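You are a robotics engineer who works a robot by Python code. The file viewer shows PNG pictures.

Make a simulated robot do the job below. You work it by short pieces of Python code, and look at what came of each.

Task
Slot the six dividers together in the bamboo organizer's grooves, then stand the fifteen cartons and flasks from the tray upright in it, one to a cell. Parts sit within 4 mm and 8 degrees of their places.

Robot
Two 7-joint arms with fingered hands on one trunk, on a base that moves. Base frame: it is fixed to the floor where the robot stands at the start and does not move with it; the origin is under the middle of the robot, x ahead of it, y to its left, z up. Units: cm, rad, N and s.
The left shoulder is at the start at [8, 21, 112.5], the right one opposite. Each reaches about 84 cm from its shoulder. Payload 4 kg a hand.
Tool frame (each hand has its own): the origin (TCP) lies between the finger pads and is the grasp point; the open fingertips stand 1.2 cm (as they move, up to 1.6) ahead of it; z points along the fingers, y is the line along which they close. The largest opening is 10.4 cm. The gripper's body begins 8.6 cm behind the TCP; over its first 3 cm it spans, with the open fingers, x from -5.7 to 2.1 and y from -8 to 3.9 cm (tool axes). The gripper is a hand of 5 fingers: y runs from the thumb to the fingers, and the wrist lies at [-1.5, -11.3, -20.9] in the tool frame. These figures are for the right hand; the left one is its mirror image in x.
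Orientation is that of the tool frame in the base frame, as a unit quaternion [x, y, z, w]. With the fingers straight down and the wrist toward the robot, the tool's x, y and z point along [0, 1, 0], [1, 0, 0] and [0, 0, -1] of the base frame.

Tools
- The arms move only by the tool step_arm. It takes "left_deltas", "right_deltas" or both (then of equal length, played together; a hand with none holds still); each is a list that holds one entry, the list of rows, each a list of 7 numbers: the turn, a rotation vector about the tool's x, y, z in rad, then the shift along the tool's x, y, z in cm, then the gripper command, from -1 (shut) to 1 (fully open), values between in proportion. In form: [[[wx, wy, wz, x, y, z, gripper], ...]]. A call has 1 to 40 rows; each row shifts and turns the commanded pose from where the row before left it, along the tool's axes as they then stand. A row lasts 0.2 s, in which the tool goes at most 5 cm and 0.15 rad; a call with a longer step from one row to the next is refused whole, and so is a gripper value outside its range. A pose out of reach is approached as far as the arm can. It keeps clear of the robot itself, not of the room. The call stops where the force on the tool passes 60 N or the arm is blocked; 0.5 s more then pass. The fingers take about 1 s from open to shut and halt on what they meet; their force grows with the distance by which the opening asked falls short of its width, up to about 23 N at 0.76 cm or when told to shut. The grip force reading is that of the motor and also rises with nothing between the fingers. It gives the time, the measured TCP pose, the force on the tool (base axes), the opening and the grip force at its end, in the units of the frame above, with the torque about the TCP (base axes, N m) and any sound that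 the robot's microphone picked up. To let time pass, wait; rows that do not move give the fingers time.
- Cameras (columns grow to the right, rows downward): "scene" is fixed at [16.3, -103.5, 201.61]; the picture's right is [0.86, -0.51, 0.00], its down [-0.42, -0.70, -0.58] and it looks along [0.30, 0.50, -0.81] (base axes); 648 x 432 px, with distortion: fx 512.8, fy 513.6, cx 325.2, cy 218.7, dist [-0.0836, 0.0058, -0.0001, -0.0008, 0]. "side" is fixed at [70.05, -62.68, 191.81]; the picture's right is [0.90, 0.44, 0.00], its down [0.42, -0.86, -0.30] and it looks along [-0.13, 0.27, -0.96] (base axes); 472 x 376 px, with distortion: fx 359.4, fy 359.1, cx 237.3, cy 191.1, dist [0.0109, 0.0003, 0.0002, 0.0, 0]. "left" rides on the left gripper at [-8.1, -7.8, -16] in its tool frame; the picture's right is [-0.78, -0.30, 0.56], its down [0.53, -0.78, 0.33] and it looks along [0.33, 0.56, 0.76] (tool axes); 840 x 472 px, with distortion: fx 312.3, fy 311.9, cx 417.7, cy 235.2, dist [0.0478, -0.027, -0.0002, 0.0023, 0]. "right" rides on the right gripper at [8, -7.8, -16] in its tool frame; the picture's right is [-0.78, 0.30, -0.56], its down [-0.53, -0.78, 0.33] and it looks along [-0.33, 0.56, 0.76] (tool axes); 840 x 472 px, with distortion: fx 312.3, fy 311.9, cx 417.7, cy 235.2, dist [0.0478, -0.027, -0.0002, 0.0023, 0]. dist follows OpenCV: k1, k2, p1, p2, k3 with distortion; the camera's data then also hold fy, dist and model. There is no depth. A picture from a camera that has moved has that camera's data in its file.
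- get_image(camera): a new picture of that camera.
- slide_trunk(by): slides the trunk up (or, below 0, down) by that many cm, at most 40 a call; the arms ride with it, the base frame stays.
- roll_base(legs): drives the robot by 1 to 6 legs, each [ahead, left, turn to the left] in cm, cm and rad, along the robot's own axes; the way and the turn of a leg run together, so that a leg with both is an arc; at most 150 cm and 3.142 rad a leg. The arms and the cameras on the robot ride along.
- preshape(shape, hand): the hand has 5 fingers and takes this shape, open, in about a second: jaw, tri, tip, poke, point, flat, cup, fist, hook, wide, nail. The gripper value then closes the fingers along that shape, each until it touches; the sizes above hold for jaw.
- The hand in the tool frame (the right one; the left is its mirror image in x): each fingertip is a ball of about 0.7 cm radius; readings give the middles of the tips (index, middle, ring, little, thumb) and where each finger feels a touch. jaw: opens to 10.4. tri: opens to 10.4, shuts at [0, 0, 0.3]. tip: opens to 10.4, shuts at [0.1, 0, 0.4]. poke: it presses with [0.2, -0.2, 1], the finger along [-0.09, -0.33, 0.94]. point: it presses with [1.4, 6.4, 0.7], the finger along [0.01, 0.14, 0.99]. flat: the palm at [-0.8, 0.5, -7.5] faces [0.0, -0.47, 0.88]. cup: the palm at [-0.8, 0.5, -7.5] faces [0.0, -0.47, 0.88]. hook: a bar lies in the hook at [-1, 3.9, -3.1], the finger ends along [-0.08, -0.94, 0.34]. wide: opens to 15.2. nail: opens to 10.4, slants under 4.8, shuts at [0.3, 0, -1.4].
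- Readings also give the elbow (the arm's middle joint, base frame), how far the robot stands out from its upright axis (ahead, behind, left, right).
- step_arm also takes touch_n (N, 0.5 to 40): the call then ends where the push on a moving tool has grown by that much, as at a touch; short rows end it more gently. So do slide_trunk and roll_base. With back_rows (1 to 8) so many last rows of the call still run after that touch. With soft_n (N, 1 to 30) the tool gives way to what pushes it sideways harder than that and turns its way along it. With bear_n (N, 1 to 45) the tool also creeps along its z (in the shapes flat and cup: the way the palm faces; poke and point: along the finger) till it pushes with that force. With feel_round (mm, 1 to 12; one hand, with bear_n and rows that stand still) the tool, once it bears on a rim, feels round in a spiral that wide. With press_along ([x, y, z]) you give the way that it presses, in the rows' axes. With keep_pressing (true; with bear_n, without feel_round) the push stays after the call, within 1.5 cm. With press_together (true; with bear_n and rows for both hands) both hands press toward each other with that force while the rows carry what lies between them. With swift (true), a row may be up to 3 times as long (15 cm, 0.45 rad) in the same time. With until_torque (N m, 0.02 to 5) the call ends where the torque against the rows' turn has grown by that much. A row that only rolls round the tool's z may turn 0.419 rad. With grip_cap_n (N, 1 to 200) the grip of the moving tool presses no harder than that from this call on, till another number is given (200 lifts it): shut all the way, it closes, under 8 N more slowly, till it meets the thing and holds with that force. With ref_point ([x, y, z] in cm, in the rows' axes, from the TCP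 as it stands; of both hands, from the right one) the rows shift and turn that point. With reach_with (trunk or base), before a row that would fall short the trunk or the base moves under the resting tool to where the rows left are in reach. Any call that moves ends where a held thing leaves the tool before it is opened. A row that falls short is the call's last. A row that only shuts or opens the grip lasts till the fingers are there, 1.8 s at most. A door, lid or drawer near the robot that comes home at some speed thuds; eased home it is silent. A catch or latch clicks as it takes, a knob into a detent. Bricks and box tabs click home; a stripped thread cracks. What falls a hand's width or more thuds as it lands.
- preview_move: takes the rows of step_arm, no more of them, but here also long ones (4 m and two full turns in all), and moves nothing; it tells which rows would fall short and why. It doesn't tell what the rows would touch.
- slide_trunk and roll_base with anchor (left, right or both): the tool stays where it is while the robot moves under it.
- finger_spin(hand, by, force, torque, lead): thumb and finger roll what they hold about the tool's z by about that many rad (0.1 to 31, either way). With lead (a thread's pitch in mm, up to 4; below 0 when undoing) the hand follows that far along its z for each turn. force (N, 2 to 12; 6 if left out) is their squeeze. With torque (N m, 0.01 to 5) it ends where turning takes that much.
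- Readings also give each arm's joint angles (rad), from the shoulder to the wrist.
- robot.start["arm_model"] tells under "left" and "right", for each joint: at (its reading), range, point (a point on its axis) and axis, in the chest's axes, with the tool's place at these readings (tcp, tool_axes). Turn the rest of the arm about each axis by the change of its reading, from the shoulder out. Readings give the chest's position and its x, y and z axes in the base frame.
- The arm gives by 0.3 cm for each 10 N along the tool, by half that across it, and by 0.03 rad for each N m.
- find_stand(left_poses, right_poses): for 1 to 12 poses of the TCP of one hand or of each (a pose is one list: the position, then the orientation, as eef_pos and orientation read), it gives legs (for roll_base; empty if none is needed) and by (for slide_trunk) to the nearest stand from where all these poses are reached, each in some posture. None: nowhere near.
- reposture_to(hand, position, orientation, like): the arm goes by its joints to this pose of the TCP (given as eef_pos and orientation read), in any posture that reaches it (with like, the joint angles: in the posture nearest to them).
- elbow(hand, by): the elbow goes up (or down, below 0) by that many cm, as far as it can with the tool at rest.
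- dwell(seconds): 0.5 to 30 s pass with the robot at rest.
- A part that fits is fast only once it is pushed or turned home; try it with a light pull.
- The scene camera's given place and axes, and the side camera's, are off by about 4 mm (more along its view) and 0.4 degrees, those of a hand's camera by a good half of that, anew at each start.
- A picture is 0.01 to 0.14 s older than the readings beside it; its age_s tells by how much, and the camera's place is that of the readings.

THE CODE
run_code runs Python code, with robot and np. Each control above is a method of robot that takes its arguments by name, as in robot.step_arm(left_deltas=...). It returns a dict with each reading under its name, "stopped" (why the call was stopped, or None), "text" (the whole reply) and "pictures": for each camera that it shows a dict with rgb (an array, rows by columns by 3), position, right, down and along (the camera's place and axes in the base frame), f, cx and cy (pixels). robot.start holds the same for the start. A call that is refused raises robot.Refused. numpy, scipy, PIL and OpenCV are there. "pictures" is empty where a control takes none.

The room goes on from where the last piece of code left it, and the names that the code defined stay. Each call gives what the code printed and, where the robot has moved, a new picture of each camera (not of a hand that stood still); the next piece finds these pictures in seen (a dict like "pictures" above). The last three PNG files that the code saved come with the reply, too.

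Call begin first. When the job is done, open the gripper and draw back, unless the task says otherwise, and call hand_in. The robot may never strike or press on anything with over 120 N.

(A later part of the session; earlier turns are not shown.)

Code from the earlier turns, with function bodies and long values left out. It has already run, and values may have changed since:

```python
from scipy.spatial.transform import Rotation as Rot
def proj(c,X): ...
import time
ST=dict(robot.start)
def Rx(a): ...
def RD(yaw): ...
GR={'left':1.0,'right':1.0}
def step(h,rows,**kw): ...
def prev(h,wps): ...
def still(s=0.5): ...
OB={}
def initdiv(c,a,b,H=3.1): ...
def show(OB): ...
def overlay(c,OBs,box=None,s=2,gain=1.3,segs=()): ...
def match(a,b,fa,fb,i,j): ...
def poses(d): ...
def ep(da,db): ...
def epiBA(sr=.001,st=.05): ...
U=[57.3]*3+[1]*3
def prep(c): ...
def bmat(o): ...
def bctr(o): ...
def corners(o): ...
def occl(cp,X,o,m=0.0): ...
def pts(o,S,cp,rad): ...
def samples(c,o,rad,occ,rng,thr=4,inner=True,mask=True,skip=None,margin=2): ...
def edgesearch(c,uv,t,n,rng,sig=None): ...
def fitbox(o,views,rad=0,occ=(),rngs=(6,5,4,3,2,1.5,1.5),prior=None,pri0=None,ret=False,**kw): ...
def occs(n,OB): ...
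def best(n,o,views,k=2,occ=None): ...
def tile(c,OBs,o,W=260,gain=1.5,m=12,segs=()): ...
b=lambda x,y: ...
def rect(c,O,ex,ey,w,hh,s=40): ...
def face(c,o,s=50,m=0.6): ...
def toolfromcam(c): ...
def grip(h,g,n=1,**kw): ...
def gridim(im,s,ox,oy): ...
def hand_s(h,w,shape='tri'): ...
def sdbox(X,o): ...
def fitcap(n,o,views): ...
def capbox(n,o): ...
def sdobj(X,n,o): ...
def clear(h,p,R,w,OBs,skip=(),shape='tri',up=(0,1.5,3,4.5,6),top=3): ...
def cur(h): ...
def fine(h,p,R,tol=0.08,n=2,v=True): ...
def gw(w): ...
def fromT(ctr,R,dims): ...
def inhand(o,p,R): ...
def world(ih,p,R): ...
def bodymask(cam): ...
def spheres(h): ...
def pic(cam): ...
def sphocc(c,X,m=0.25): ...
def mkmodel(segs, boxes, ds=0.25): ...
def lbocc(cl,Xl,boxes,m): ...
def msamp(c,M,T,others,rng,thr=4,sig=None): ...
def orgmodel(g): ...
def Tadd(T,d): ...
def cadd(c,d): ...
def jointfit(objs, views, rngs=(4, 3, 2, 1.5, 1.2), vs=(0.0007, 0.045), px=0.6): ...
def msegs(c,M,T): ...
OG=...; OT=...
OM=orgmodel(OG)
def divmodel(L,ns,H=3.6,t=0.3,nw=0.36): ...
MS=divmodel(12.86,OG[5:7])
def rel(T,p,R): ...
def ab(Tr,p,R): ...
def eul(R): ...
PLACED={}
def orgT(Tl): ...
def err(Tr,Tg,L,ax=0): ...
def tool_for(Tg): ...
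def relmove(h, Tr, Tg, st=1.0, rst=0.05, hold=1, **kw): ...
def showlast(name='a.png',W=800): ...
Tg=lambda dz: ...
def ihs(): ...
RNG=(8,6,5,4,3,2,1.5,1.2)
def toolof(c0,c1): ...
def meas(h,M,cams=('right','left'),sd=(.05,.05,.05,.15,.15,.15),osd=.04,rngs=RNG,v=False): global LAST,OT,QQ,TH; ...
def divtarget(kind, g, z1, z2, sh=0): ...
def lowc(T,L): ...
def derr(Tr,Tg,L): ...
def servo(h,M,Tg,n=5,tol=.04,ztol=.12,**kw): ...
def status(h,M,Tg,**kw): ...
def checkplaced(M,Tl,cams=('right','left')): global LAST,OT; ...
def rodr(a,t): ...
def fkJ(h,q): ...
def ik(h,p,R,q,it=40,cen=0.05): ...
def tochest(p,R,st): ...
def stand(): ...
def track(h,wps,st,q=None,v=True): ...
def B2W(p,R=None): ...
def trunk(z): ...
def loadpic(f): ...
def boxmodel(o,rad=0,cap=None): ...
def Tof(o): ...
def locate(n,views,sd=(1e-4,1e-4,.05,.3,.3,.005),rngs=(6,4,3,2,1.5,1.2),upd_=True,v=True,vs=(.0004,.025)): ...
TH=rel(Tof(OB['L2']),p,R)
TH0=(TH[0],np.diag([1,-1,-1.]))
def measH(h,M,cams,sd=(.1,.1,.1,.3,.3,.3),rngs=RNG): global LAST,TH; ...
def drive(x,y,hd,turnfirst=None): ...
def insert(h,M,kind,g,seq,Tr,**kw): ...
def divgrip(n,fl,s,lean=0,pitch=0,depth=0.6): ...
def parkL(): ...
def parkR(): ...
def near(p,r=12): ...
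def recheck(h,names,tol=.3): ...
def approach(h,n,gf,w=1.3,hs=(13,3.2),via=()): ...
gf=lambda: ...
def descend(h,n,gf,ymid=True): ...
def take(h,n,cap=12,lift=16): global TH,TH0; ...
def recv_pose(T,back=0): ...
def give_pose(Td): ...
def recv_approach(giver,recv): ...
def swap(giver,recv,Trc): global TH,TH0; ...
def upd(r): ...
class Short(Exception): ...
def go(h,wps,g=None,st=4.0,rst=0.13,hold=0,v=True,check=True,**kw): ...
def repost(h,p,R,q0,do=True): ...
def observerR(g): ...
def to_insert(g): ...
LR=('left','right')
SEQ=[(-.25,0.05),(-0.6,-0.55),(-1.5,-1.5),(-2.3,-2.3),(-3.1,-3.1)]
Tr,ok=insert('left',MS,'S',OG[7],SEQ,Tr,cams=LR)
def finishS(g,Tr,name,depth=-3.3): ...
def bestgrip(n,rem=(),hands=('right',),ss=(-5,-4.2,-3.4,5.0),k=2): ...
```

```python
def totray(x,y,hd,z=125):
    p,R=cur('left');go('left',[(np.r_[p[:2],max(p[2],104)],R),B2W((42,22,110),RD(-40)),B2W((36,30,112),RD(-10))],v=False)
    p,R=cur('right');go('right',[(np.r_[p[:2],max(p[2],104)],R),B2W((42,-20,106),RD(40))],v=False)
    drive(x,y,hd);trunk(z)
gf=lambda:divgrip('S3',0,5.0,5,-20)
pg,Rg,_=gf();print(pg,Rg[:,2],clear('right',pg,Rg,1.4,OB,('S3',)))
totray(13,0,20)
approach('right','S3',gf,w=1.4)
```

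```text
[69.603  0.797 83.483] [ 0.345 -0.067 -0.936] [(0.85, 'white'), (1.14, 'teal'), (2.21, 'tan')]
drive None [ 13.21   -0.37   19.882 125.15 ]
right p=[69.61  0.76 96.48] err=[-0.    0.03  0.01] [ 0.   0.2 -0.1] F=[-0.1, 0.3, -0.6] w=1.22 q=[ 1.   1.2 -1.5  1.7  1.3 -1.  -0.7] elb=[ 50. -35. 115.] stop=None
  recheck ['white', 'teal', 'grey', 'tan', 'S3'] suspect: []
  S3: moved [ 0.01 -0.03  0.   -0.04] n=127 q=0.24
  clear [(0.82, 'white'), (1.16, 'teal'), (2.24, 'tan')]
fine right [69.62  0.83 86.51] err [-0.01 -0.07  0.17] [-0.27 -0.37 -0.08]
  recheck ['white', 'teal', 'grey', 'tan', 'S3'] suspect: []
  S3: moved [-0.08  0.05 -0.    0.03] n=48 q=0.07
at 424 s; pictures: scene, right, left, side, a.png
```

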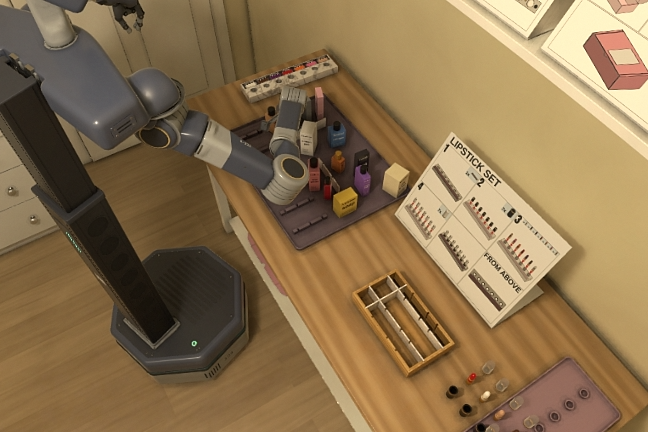

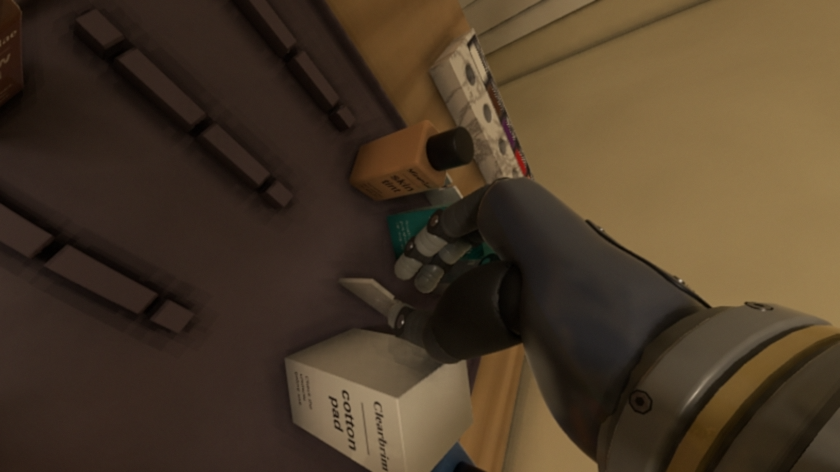

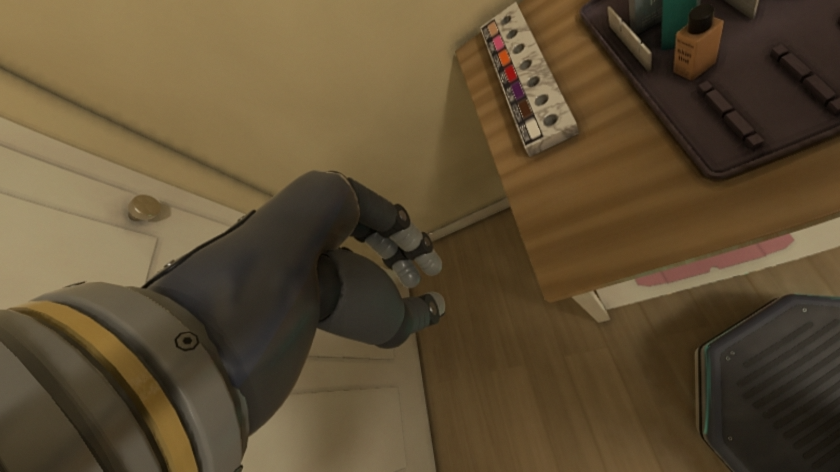

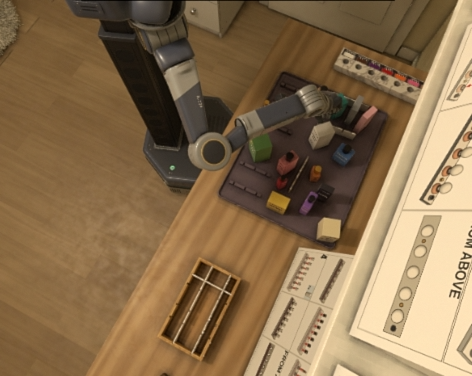

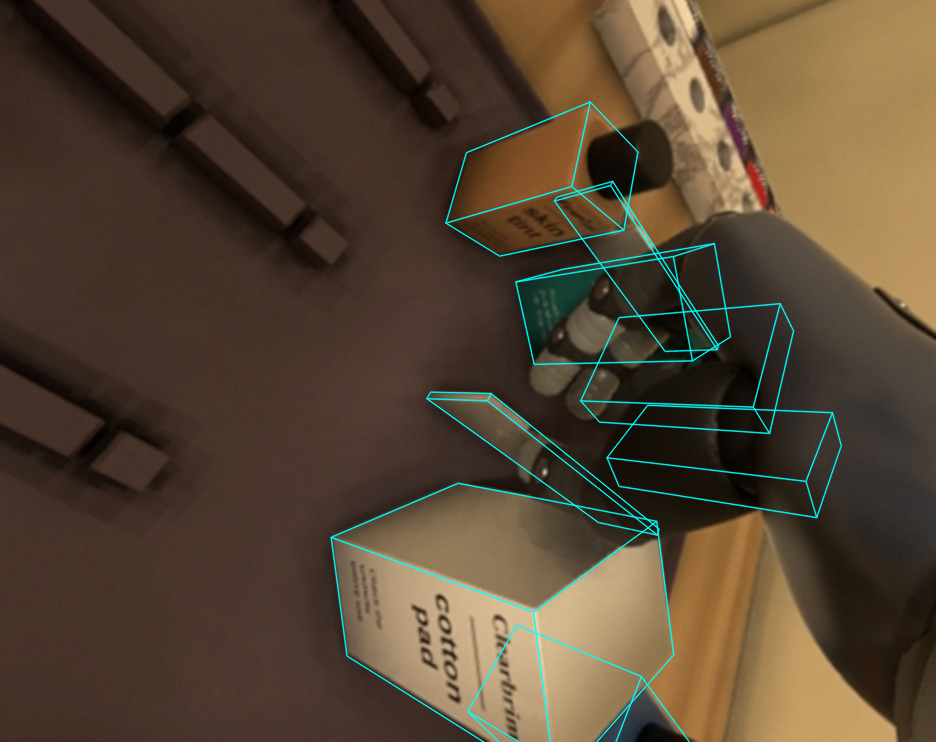

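```python
descend('right','S3',gf);recheck('right',near(pg))
p,R=take('right','S3');showlast(W=500)
```

```text
fine right [69.46  0.77 83.56] err [ 0.08  0.04 -0.07] [-0.15  0.13 -0.05]
  tips [ 0.83  1.37  0.33 -0.89  1.39  0.44 -0.03 -1.46  0.24] stop None
  S3: moved [-0.07 -0.11  0.   -0.47] n=32 q=0.14
  recheck ['white', 'teal', 'grey', 'tan', 'S3'] suspect: []
  grip [ 0.78  0.67  0.57 -0.92  0.67  0.36 -0.01 -0.68  0.32] 0.0 12.6 [[0.77, 0.14, 0.38], [-0.89, 0.19, 0.3], None, None, [0.03, -0.22, 0.28]]
in hand [-4.4   0.08  2.96] [ 9.5  0.1 -4.6] {0: (30, 0.08)} [0.71 1.29 0.9  0.15 0.13 0.25]
at 430 s; pictures: scene, right, side, a.png
```

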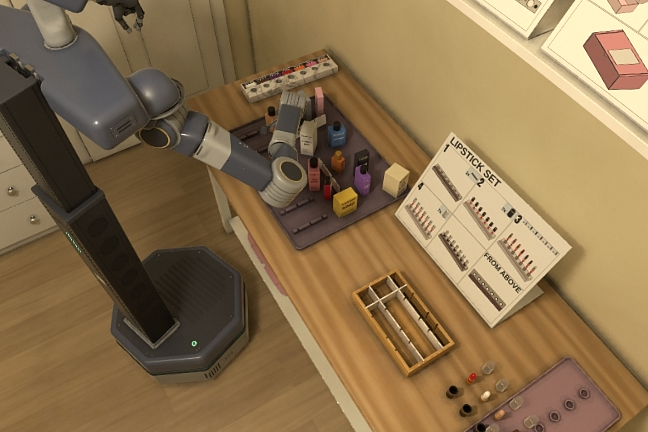

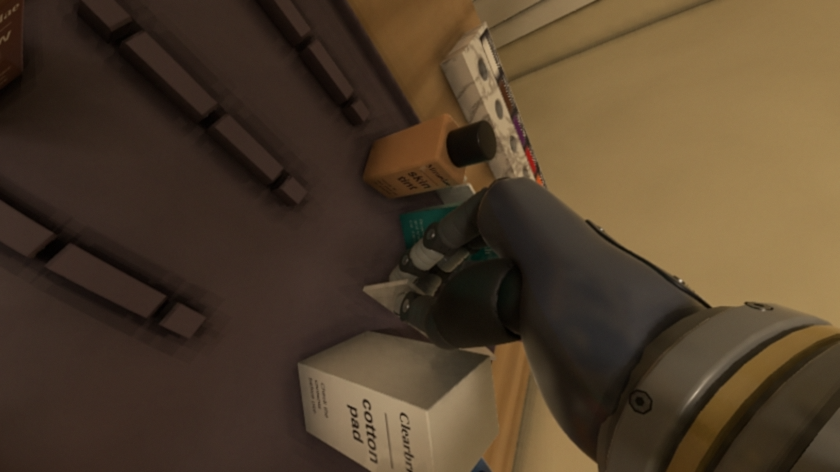

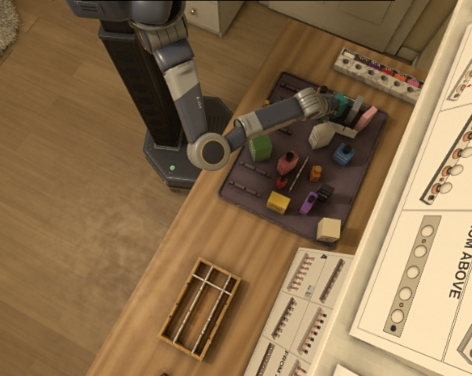

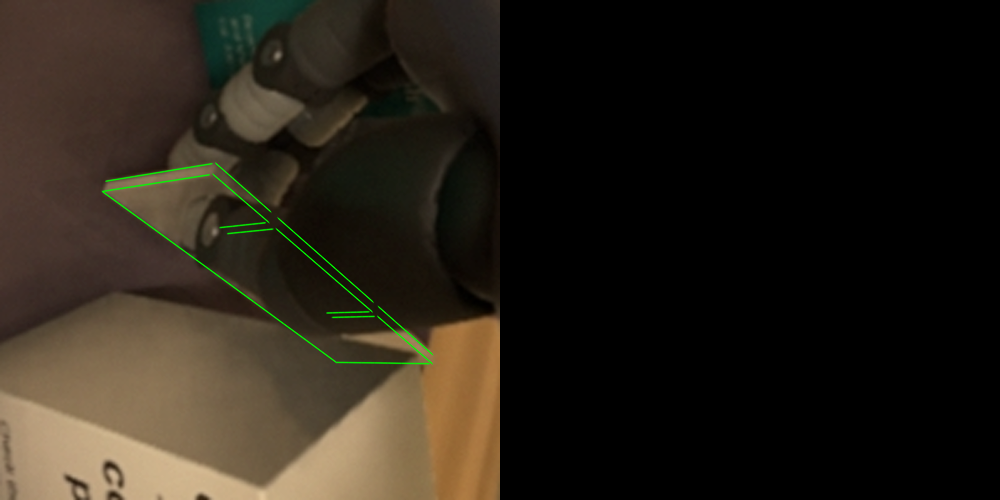

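```python
go('right',[(p+[0,0,17],R)],st=1.5,v=False);still();recheck('right',near(p,14));del OB['S3']
st=stand();p,R=cur('right');go('right',[(B2W((42,-16,108)),R)],v=False)
trunk(128);drive(13.5,-56,0)
C=np.array([57,-52,110.])
TdB=(C,np.array([[-1,0,0],[0,0,-1],[0,-1,0.]]))
pr,Rr=give_pose(TdB);print(pr,Rr)
track('right',[(pr,Rr)],stand())
pl,Rl=recv_pose(TdB,10)
track('left',[(pl+[0,4,4],Rx(-45)@RD(0)),(pl,Rl),recv_pose(TdB,0)],stand())
prev('right',[(pr,Rr)]);prev('left',[(pl+[0,4,4],RD(0)),(pl,Rl)])
```

```text
recheck ['white', 'teal', 'grey', 'pinkbox', 'blue', 'tan', 'S3', 'S4'] suspect: []
trunk None 128.21
drive None [ 13.95  -56.73    0.057 128.3  ]
[ 51.839 -53.237 110.031] [[-0.935  0.047  0.351]
 [ 0.345 -0.104  0.933]
 [ 0.08   0.993  0.081]]
  err 0.00 margin 0.38 q [ 1.09 -0.33 -0.97  1.57  2.08 -1.44 -1.82] elbow [ 15. -69. 100.]
  err 0.00 margin 0.36 q [ 1.38  0.8  -1.    2.07  1.4  -1.43  0.63] elbow [ 24. -15. 107.]
  err 0.00 margin 0.50 q [ 1.3   1.13 -1.43  1.69  2.01 -1.43  1.91] elbow [ 27.  -9. 115.]
  err 0.00 margin 0.66 q [ 1.1   1.1  -1.47  1.81  1.88 -1.22  2.15] elbow [ 32. -11. 115.]
every row is in reach
right fingertips at the last pose, as now bent (base frame): [[51.3, -52.7, 110.7], [53.0, -53.3, 110.7], [52.0, -60.2, 108.9], [52.9, -61.1, 108.7], [52.1, -52.9, 109.4]]
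every row is in reach
left fingertips at the last pose, as now bent (base frame): [[57.1, -41.3, 109.0], [55.3, -41.3, 108.9], [53.7, -35.3, 110.8], [52.6, -34.7, 110.9], [56.2, -41.2, 111.4]]
at 440 s; pictures: scene, right, left, side
```

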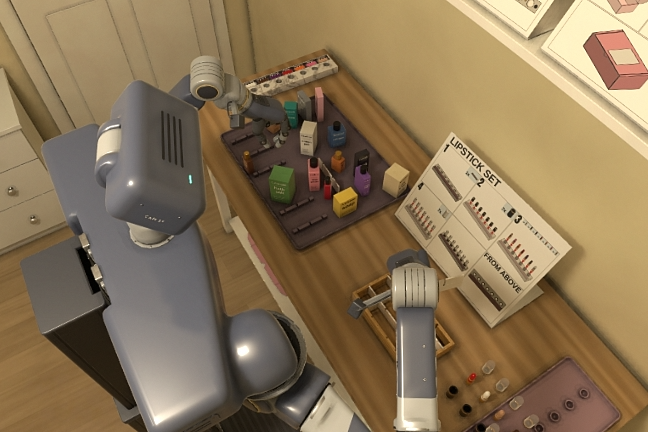

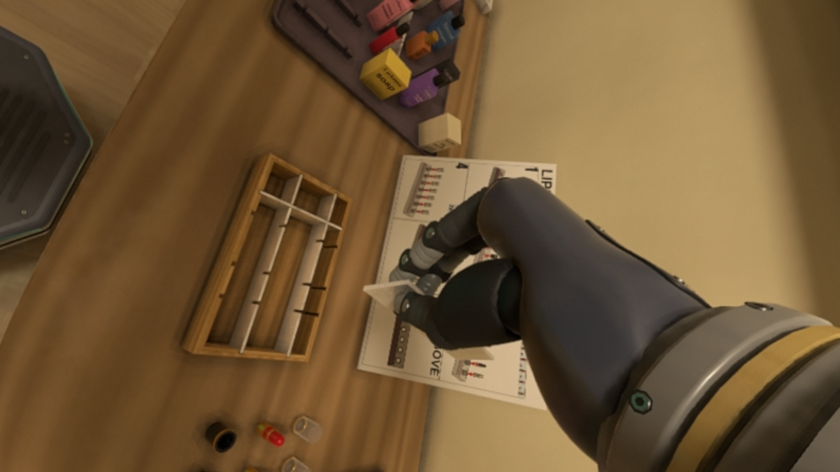

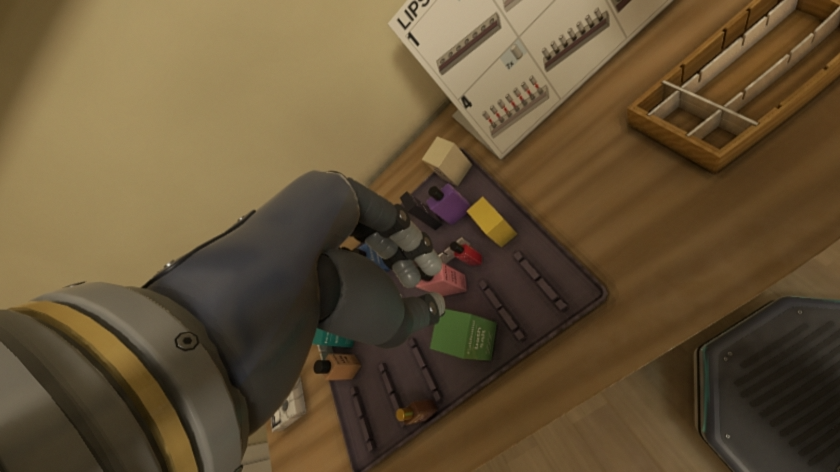

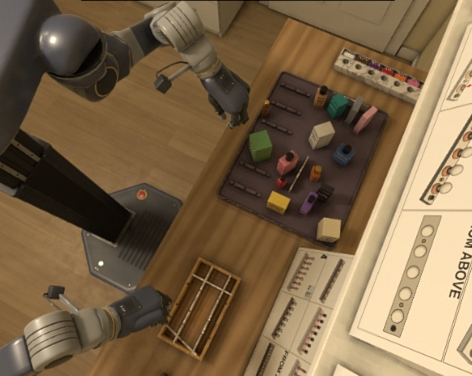

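```python
go('right',[(pr,Rr)],rst=.1)
go('left',[(pl+[0,4,4],RD(0)),(pl,Rl)],g=gw(2.0))
still();measH('right',MS,('right','left'),rngs=(12,10)+RNG);showlast(W=600)
```

```text
right p=[ 51.87 -53.41 110.01] err=[-0.03  0.17  0.02] [-0.2  0.3  0.2] F=[-0.3, 1.0, -0.6] w=0.0 q=[ 1.8  0.2 -2.2  1.6  2.8 -1.1 -2.2] elb=[ 19. -86.  99.] stop=None
left p=[ 56.07 -40.85 109.92] err=[0.13 0.05 0.08] [-0.1 -0.3 -0.4] F=[-0.9, 0.4, 0.2] w=1.96 q=[ 1.2  0.9 -1.1  1.7  1.8 -1.7  2. ] elb=[ 28. -14. 108.] stop=None
in hand [-4.73  0.33  3.31] [ 5.7 -5.9 -3.3] {0: (27, 0.47), 1: (93, 0.11)} [0.2  0.35 1.13 0.1  0.15 0.07]
at 450 s; pictures: scene, right, left, side, a.png
```

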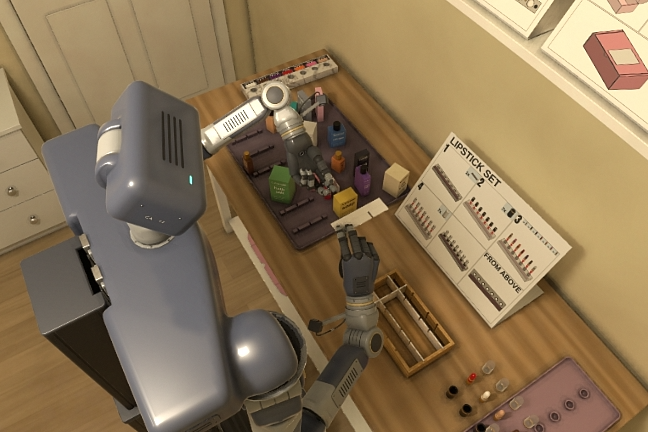

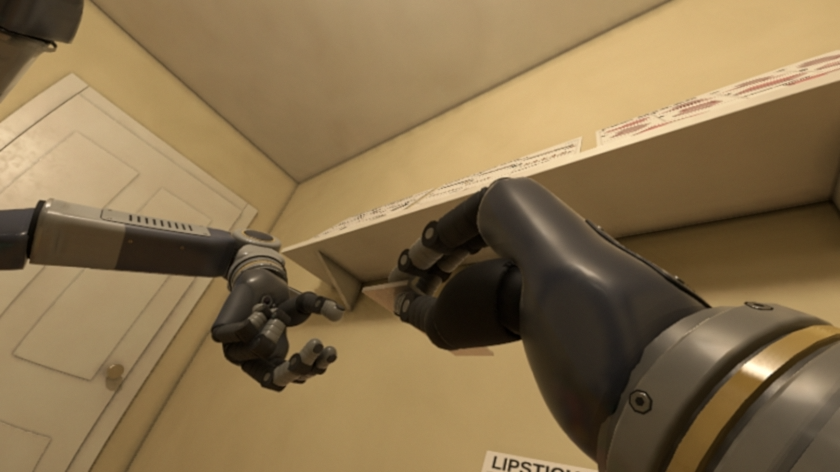

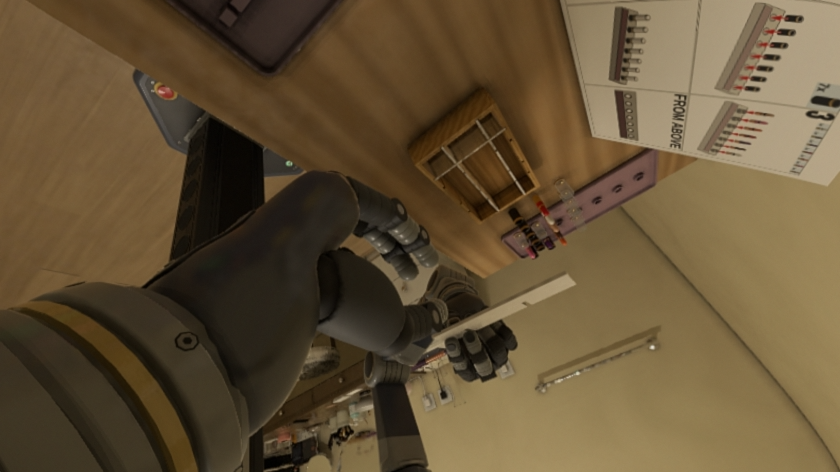

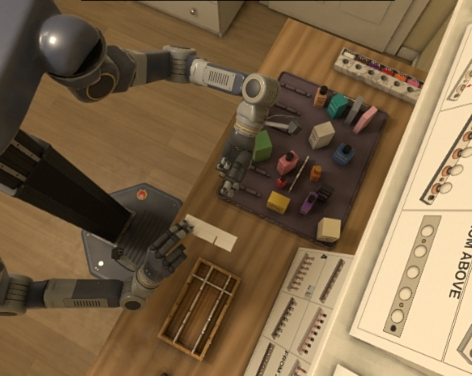

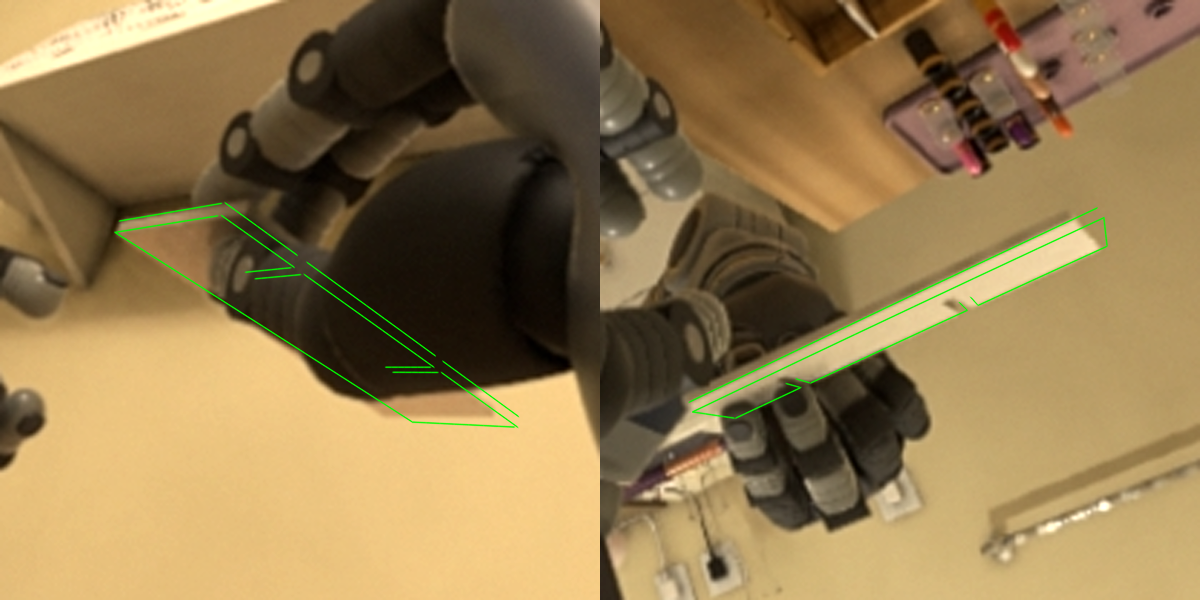

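```python
def score(M,T,cs,others=()):
    s=0
    for c in cs:
        r=msamp(c,M,T,others,1.5,thr=3)
        if r is None: continue
        e=((proj(c,T[0]+M['P'][r[0],:3]@T[1].T)-r[1])*r[2]).sum(1);s+=(r[3]*np.exp(-e**2/(2*.45**2))).sum()
    return s
RS=np.random.RandomState(0)
def measH(h,M,cams,sd=(.1,.1,.1,.3,.3,.3),rngs=RNG,ms=0,amp=4,v=True):
    global TH,LAST
    vs=[pic(k) for k in cams];i=cams.index(h);ch=vs[i];best_=None;piv=np.array([0,-.07,.35]);base=TH
    for k in range(ms+1):
        if k==0: T=base
        else:
            dR=Rot.from_rotvec(np.radians(RS.randn(3)*amp*[1.3,.6,1])).as_matrix();T=(piv+dR@(base[0]-piv)+RS.randn(3)*.08,dR@base[1])
        try: Ts,cs,inf=jointfit([dict(M=M,T=ab(T,ch['tp'],ch['tR']),sd=sd)],vs,rngs if k==0 else (6,4,3,2,1.5,1.2))
        except ValueError: continue
        sc=score(M,Ts[0],cs)
        if best_ is None or sc>best_[0]: best_=(sc,Ts,cs,inf)
    sc,Ts,cs,inf=best_
    TH=rel(Ts[0],*toolof(ch,cs[i]));LAST=(cs,[None,Ts[0]],inf,M)
    if v: print('in hand',TH[0].round(2),eul(TH[1]@TH0[1].T).round(1),inf['q'],'score',round(sc),(inf['sd'][0]*U).round(2))
TH=(np.array([-4.4,.08,2.96]),Rot.from_rotvec(np.radians([9.5,.1,-4.6])).as_matrix()@TH0[1])
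t=time.time();measH('right',MS,('right','left'),ms=25);print(time.time()-t);showlast(W=600)
```

```text
in hand [-4.33  0.19  3.05] [ 9.7  1.  -6.7] {0: (32, 0.14), 1: (101, 0.11)} score 107 [0.19 0.25 0.77 0.05 0.1  0.05]
4.199185609817505
at 450 s; pictures: a.png
```

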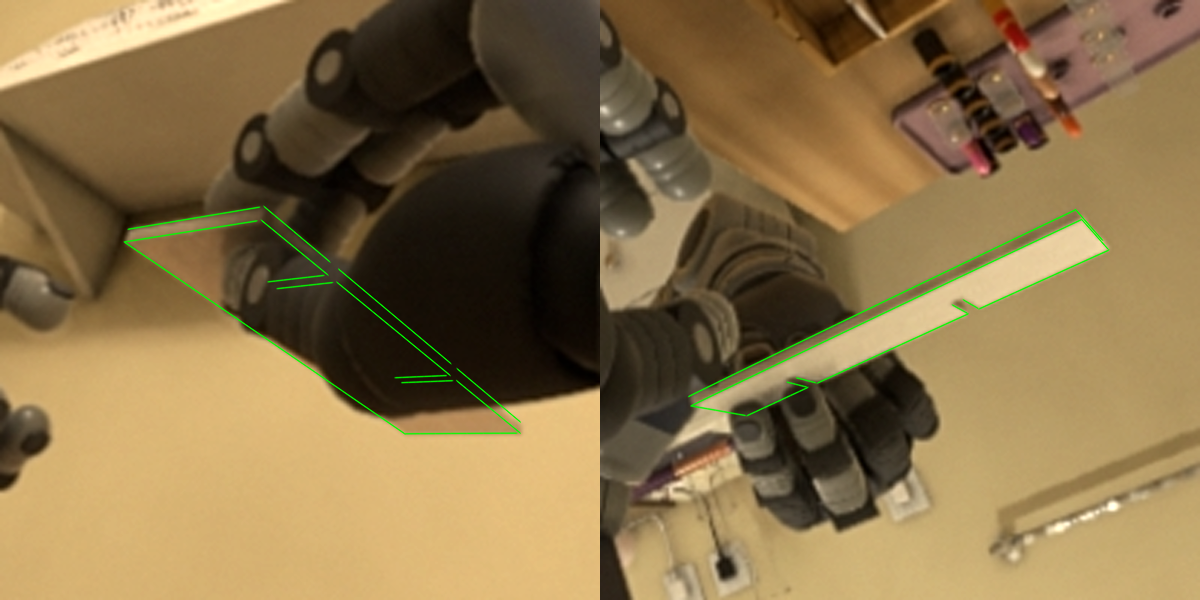

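```python
def hhclear(giver,recv,pl,Rl):
    A=spheres(giver);S=hand_s(recv,2.0);B=np.c_[pl+S[:,:3]@Rl.T,S[:,3]]
    return (np.linalg.norm(A[:,None,:3]-B[None,:,:3],axis=2)-A[:,None,3]-B[None,:,3]).min()
def recv_approach(giver,recv):
    print('  hand-hand',hhclear(giver,recv,*recv_pose(LAST[1][1],0)).round(2))
    for back,st_ in((3.5,2),(0,0.7)):
        Tw=LAST[1][1];pl,Rl=recv_pose(Tw,back)
        r=go(recv,[(pl,Rl)],st=st_,v=False,**({'touch_n':4} if back==0 else {}));still()
        measH(giver,MS,(giver,recv),sd=(.05,.05,.05,.15,.15,.15),ms=12,amp=2,rngs=(5,4,3,2,1.5,1.2))
    Tw=LAST[1][1];cs=LAST[0];c=pic(recv);pt,Rt=toolof(c,cs[1]);Tr=rel(Tw,pt,Rt)
    print('  divider in receiver',Tr[0].round(2),eul(Tr[1]).round(1));return Tr
def swap(giver,recv,Trc):
    global TH,TH0
    if np.abs(Trc[0]-[-.8,0,1.2]).max()>.45 or np.abs(eul(Trc[1])).max()>6: raise Short('divider not where expected')
    dy=float(np.clip(Trc[0][1]+.8*Trc[1][1,0]+0.08,-.5,.5))
    step(recv,[[0,0,0,0,dy,0,GR[recv]],[0,0,0,0,0,0,GR[recv]]])
    grip(recv,-1,4,grip_cap_n=12);t=ST.get(recv+'_touch')
    print('  grip',np.array(ST[recv+'_fingertips'])[[0,1,4]].ravel(),ST[recv+'_grip_force'],t,ST[recv+'_mean force'])
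    if not t or any(t[k] is None for k in(0,1,4)) or ST[recv+'_fingertips'][0][1]-ST[recv+'_fingertips'][4][1]<1.05: raise Short('not all tips touch')
    grip(giver,gw(2.2),3);print('  giver',ST[giver+'_gripper_width'],ST.get(giver+'_touch'))
    p,R=cur(giver);go(giver,[(p+R@[0,0,-3],R)],st=1,v=False,check=False);go(giver,[(p+R@[0,0,-8],R)],st=2.5,v=False);still()
    TH=(Trc[0]-[0,dy,0],Trc[1]);TH0=(TH[0],np.eye(3));measH(recv,MS,(recv,giver),ms=15,amp=3)
Trc=recv_approach('right','left');swap('right','left',Trc);showlast(W=600)
```

```text
hand-hand 2.14
in hand [-4.39  0.05  2.9 ] [ 9.8  0.2 -5.2] {0: (33, 0.12), 1: (80, 0.11)} score 92 [0.2  0.27 0.58 0.04 0.07 0.04]
in hand [-4.4   0.04  2.87] [ 9.7 -0.1 -4.7] {0: (31, 0.18), 1: (78, 0.11)} score 85 [0.22 0.27 0.46 0.04 0.06 0.04]
  divider in receiver [-0.9   0.04  1.32] [-0.3  0.5 -0.9]
  grip [-0.88  0.66  0.36  0.93  0.73  0.29  0.02 -0.55  0.25] 11.6 [[-0.93, 0.24, 0.35], [0.83, 0.21, 0.32], None, None, [-0.03, -0.06, 0.32]] [0.09, 0.06, 0.42]
  giver 2.05 None
Traceback (most recent call last):
  File "code70", line 24, in <module>
    Trc=recv_approach('right','left');swap('right','left',Trc);showlast(W=600)
                                      ~~~~^^^^^^^^^^^^^^^^^^^^
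  File "code70", line 22, in swap
    p,R=cur(giver);go(giver,[(p+R@[0,0,-3],R)],st=1,v=False,check=False);go(giver,[(p+R@[0,0,-8],R)],st=2.5,v=False);still()
                                                                         ~~^^^^^^^^^^^^^^^^^^^^^^^^^^^^^^^^^^^^^^^^^
  File "code59", line 10, in go
    if 'every row is in reach' not in t: raise Short(t.split('\n')[0])
                                         ^^^^^^^^^^^^^^^^^^^^^^^^^^^^^
Short: right hand would fall short: row 2, 3 (row 2: joint 1, 5 at its end (1 is at the shoulder); short by 1.0 cm and 0.0 rad; another posture of the arm reaches the last pose; with reach_with the robot looks for a place from which the rows are in reach)
at 460 s; pictures: scene, right, left, side
```

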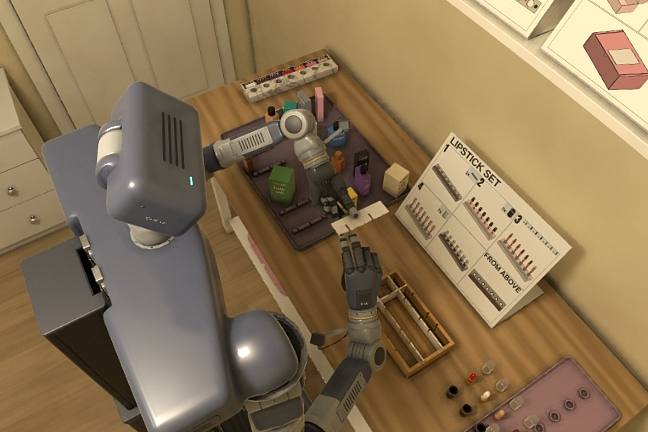

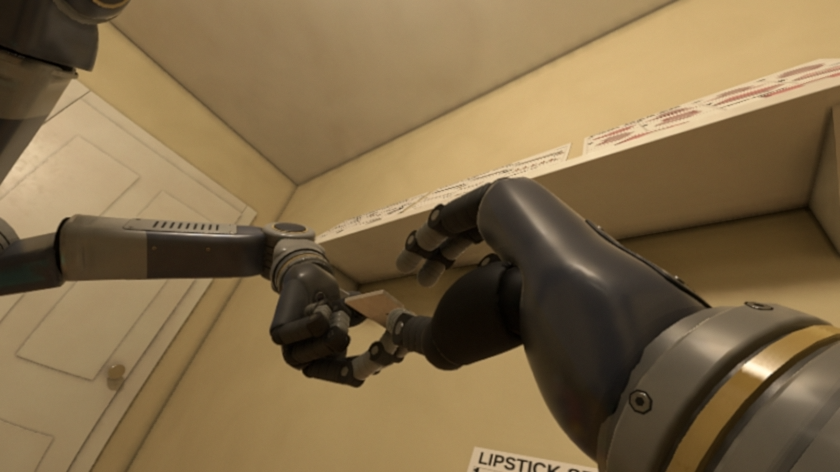

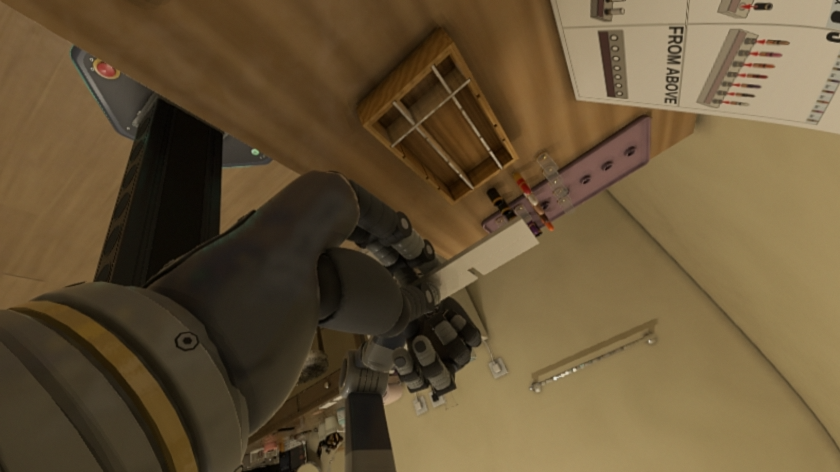

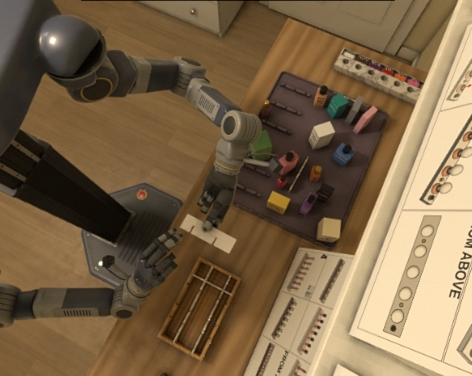

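```python
def after_swap(recv,giver,Trc):
    global TH,TH0
    p,R=cur(recv);go(recv,[(p+R@[0,0,-7],R)],st=2.5,v=False);still()
    TH=(Trc[0]*[1,0,1]+[0,-.1,0],Trc[1]);TH0=(TH[0],np.eye(3));measH(recv,MS,(recv,giver),ms=15,amp=3)
def swap(giver,recv,Trc):
    if np.abs(Trc[0]-[-.8,0,1.2]).max()>.45 or np.abs(eul(Trc[1])).max()>6: raise Short('divider not where expected')
    dy=float(np.clip(Trc[0][1]+.8*Trc[1][1,0]+0.05,-.5,.5))
    step(recv,[[0,0,0,0,dy,0,GR[recv]],[0,0,0,0,0,0,GR[recv]]])
    grip(recv,-1,4,grip_cap_n=12);t=ST.get(recv+'_touch')
    print('  grip',np.array(ST[recv+'_fingertips'])[[0,1,4]].ravel(),ST[recv+'_grip_force'],ST[recv+'_mean force'])
    if not t or any(t[k] is None for k in(0,1,4)) or ST[recv+'_fingertips'][0][1]-ST[recv+'_fingertips'][4][1]<1.05: raise Short('not all tips touch')
    grip(giver,gw(2.2),3);print('  giver',ST[giver+'_gripper_width'],ST.get(giver+'_touch'))
    p,R=cur(recv);go(recv,[(p+R@[0,0,-3],R)],st=1,v=False,check=False)
    after_swap(recv,giver,Trc)
after_swap('left','right',Trc)
go('left',[((57,-40,108),RD(-10))],rst=.1)
go('right',[((56,-66,108),RD(75)),((60,-76,104),RD(75))])
trunk(125)
Tr=to_insert(OG[8]);showlast(W=600)
```

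```text
in hand [-0.79  0.02  1.34] [2.6 0.2 1.1] {0: (71, 0.11), 1: (114, 0.28)} score 131 [0.19 0.12 0.34 0.04 0.07 0.04]
left p=[ 57.19 -40.09 108.12] err=[-0.19  0.09 -0.12] [-0.1  0.  -0.1] F=[-0.4, -0.6, -0.5] w=0.02 q=[ 1.   1.3 -1.4  2.2  0.9 -1.5  0.9] elb=[ 35. -10. 120.] stop=None
right p=[ 60.15 -75.65 103.83] err=[-0.15 -0.35  0.17] [-1.9  0.3 -0. ] F=[0.5, -0.7, 0.1] w=2.05 q=[ 1.1  1.4 -1.5  1.6  1.8 -1.2 -0.8] elb=[  34. -105.  120.] stop=None
trunk None 124.91
right p=[ 64.97 -79.49  95.91] err=[ 0.03 -0.12  0.09] [-0.2 -0.2  0. ] F=[-0.1, -0.5, 0.3] w=1.41 q=[ 1.   1.3 -1.5  1.4  1.8 -1.2 -1.1] elb=[  36. -103.  116.] stop=None
  rel [0.162 3.791 9.83 ] org [ 60.62 -68.6   84.22] -0.41 {0: (312, 0.12), 1: (521, 0.22), 100: (80, 0.12), 101: (110, 0.11)}
 e+ [0.04 0.25 1.1 ] e- [0.04 0.03 1.05] z [1.4  1.55] lean 0.4 F [0.04, 0.25, 0.34] q 0.2
 e+ [ 0.02 -0.08 -0.01] e- [ 0.02 -0.05  0.03] z [0.29 0.53] lean -0.5 F [-0.42, 0.1, 0.03] q 0.24
 e+ [-0.06  0.01  0.04] e- [-0.06  0.03  0.02] z [0.34 0.52] lean 0.2 F [0.25, 0.16, 0.12] q 0.23
  rel [0.078 3.996 2.154] org [ 60.69 -68.59  84.21] -0.45 {0: (225, 0.09), 1: (409, 0.19), 100: (76, 0.12), 101: (98, 0.26)}
 e+ [ 0.05 -0.07 -0.05] e- [ 0.05 -0.04 -0.04] z [0.25 0.46] lean 0.2 F [-0.33, 0.15, -0.1] q 0.26
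 e+ [-0.01  0.1  -0.  ] e- [-0.01  0.05  0.  ] z [0.3 0.5] lean -0.4 F [0.15, 0.04, 0.16] q 0.23
 e+ [0.03 0.07 0.03] e- [0.03 0.01 0.03] z [0.33 0.53] lean -0.3 F [-0.47, -0.1, 0.04] q 0.22
 e+ [ 0.02 -0.08 -0.03] e- [ 0.02 -0.04 -0.08] z [0.27 0.42] lean 0.3 F [0.0, -0.52, -0.22] q 0.2
at 486 s; pictures: scene, right, left, side, a.png
```

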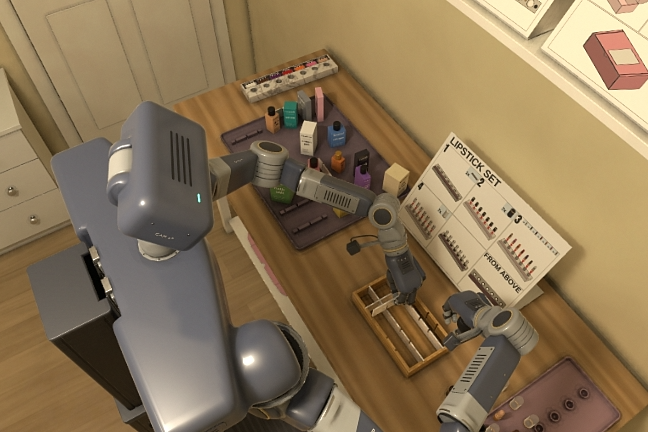

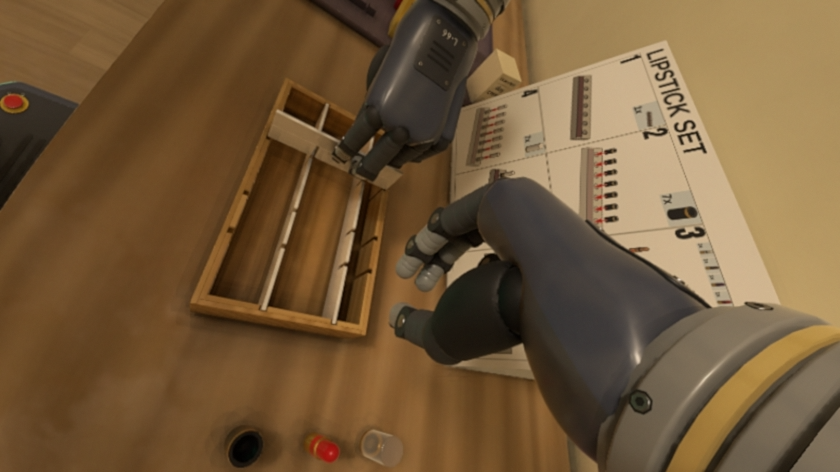

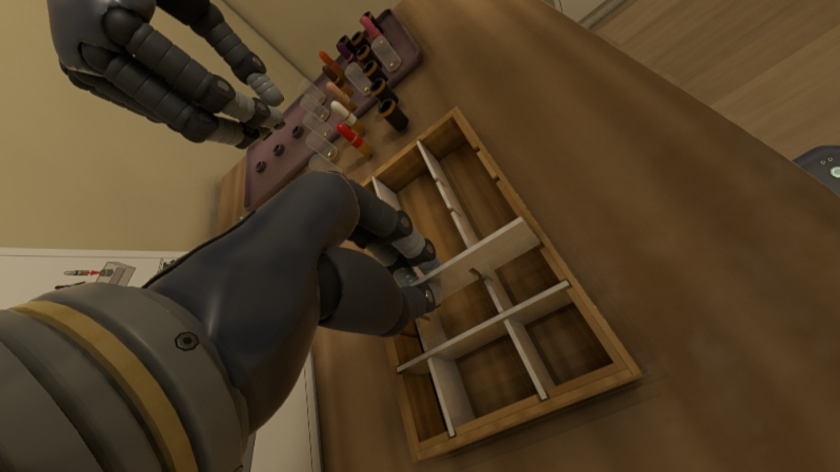

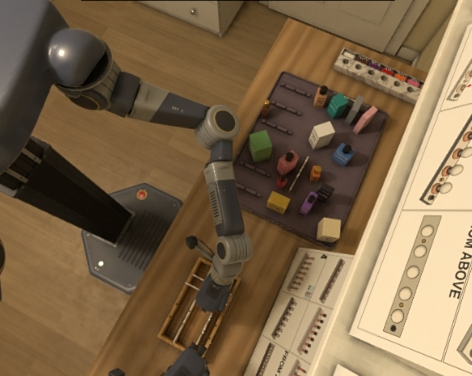

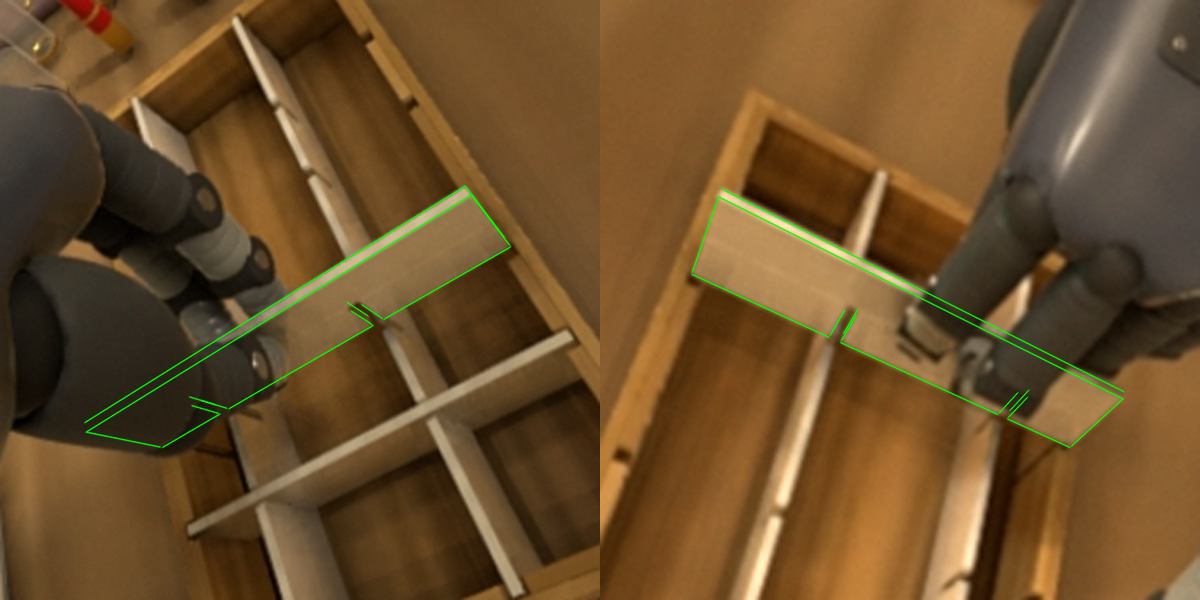

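```python
def soft(Tr,Tg,k=0.55,lim=0.15):
    # act on only part of a small sideways error
    d=Tr[0]-Tg[0];keep=np.where(np.abs(d)<lim,(1-k)*d,0);keep[2]=0
    rv=Rot.from_matrix(Tr[1]@Tg[1].T).as_rotvec();kr=np.where(np.abs(rv)<np.radians(.7),(1-k)*rv,0)
    return Tg[0]+keep,Rot.from_rotvec(kr).as_matrix()@Tg[1]
def servo(h,M,Tg,n=5,tol=.055,ztol=.13,**kw):
    for k in range(n+1):
        still();Tr=meas(h,M,**kw);e,lean,z=derr(Tr,Tg,M['L'])
        print(f" e+ {e[0].round(2)} e- {e[1].round(2)} z {z.round(2)} lean {lean:.1f} q {QQ}")
        if (np.abs(e[:,:2]).max()<tol and np.abs(e[:,2]).max()<ztol and abs(lean)<.8) or k==n or QQ>.4: break
        r=relmove(h,Tr,soft(Tr,Tg))
        if r['stopped']: print(r['stopped']);break
    return Tr
def insert(h,M,kind,g,seq,Tr,**kw):
    for z1,z2 in seq:
        Tg1=divtarget(kind,g,z1,z2)
        r=relmove(h,Tr,soft(Tr,Tg1),st=.3,touch_n=4)
        if r['stopped']: print(r['stopped'])
        Tr=status(h,M,Tg1,**kw);e,lean,z=derr(Tr,Tg1,M['L'])
        if r['stopped'] or np.abs(e[:,2]).max()>.25 or QQ>.45 or np.abs(ST[h+'_mean force']).max()>2.5: return Tr,False
    return Tr,True
SEQ=[(-.25,0.05),(-0.6,-0.55),(-1.5,-1.5),(-2.3,-2.3)]
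Tr,ok=insert('left',MS,'S',OG[8],SEQ,Tr,cams=LR);print(ok)
if ok: finishS(OG[8],Tr,'S3',-3.15)
showlast(W=500)
```

```text
e+ [-0.01 -0.06  0.08] e- [-0.01  0.14  0.05] z [-0.17  0.1 ] lean -0.4 F [-0.22, 0.49, -0.42] T [0.0, -0.01, 0.06] q 0.23
 e+ [-0.05 -0.05  0.03] e- [-0.04  0.13  0.3 ] z [-0.57 -0.25] lean 0.5 F [0.05, 0.11, 0.15] T [0.0, -0.01, 0.02] q 0.25
False
at 489 s; pictures: scene, left, side, a.png
```

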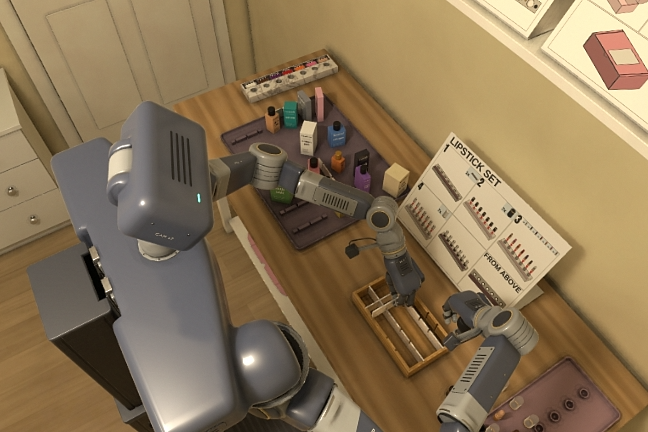

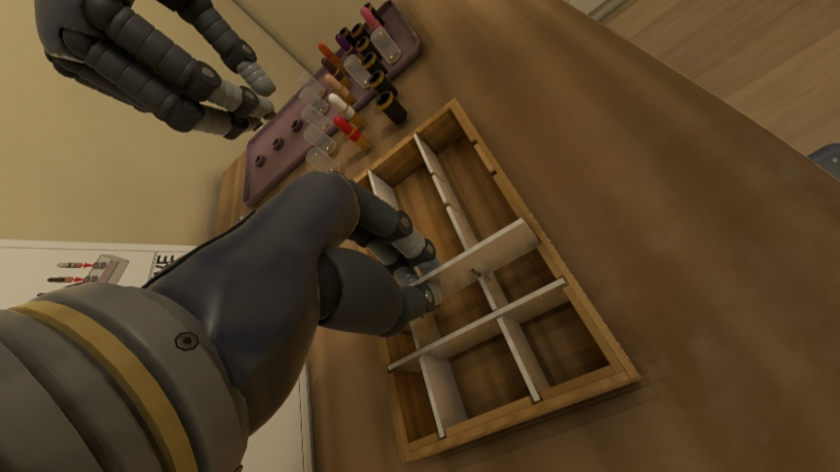

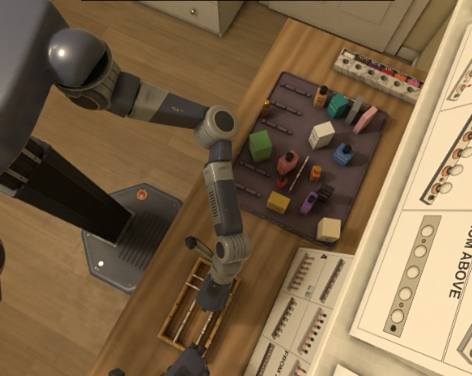

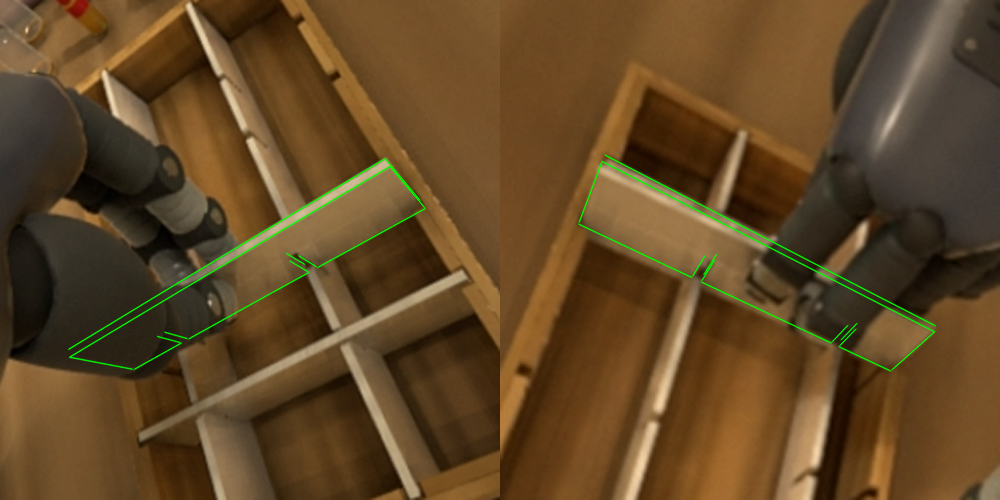

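```python
def meas(h,M,cams=('right','left'),sd=(.05,.05,.05,.15,.15,.15),osd=.04,rngs=RNG,v=False,ms=6,amp=1.2):
    global TH,OT,LAST,QQ
    vs=[pic(k) for k in cams];i=cams.index(h);ch=vs[i];piv=np.array([0,-.07,.35])
    oc=[dict(M=m,T=orgT(t),sd=[1e-4]*6,occ=True) for m,t in PLACED.values()]
    Od=dict(M=OM,T=OT,sd=[1e-5,1e-5,osd/15,osd,osd,.01]);T0=ab(TH,ch['tp'],ch['tR'])
    Ts,cs,inf=jointfit([Od,dict(M=M,T=T0,sd=sd)]+oc,vs,rngs)
    if ms:
        oth=[(OM,Ts[0])]+[(o['M'],o['T']) for o in oc];best_=(score(M,Ts[1],cs,oth),Ts[1]);tp,tR=toolof(ch,cs[i]);first=best_[0]
        for k in range(ms):
            dR=Rot.from_rotvec(np.radians(RS.randn(3)*amp*(k>0))).as_matrix();T=ab((piv+dR@(TH[0]-piv),dR@TH[1]),tp,tR)
            try: T2,c2,_=jointfit([dict(M=M,T=T,sd=sd),dict(M=OM,T=Ts[0],sd=[1e-4]*6,occ=True)]+oc,cs,(3,2,1.5,1.2),vs=(1e-5,1e-4))
            except ValueError: continue
            s=score(M,T2[0],cs,oth)
            if s>best_[0]*1.02: best_=(s,T2[0])
        if best_[0]>first: Ts,cs,inf=jointfit([Od,dict(M=M,T=best_[1],sd=sd)]+oc,vs,(2,1.5,1.2))
    Tr=rel(Ts[1],*Ts[0]);OT=Ts[0]
    TH=rel(Ts[1],*toolof(ch,cs[i]))
    LAST=(cs,Ts,inf,M);QQ=max(q[1] for k,q in inf['q'].items() if k>=100)
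    if v or QQ>0.33: print('  rel',Tr[0].round(3),'org',OT[0].round(2),eul(OT[1])[2].round(2),inf['q'])
    return Tr
Tr=status('left',MS,divtarget('S',OG[8],-.6,-.55),cams=LR,ms=25,amp=1.5);showlast(W=600)
```

```text
e+ [ 0.02 -0.02  0.02] e- [ 0.02 -0.04 -0.06] z [-0.58 -0.61] lean -0.0 F [0.27, 0.25, 0.14] T [-0.03, 0.04, 0.01] q 0.11
at 490 s; pictures: scene, side, a.png
```

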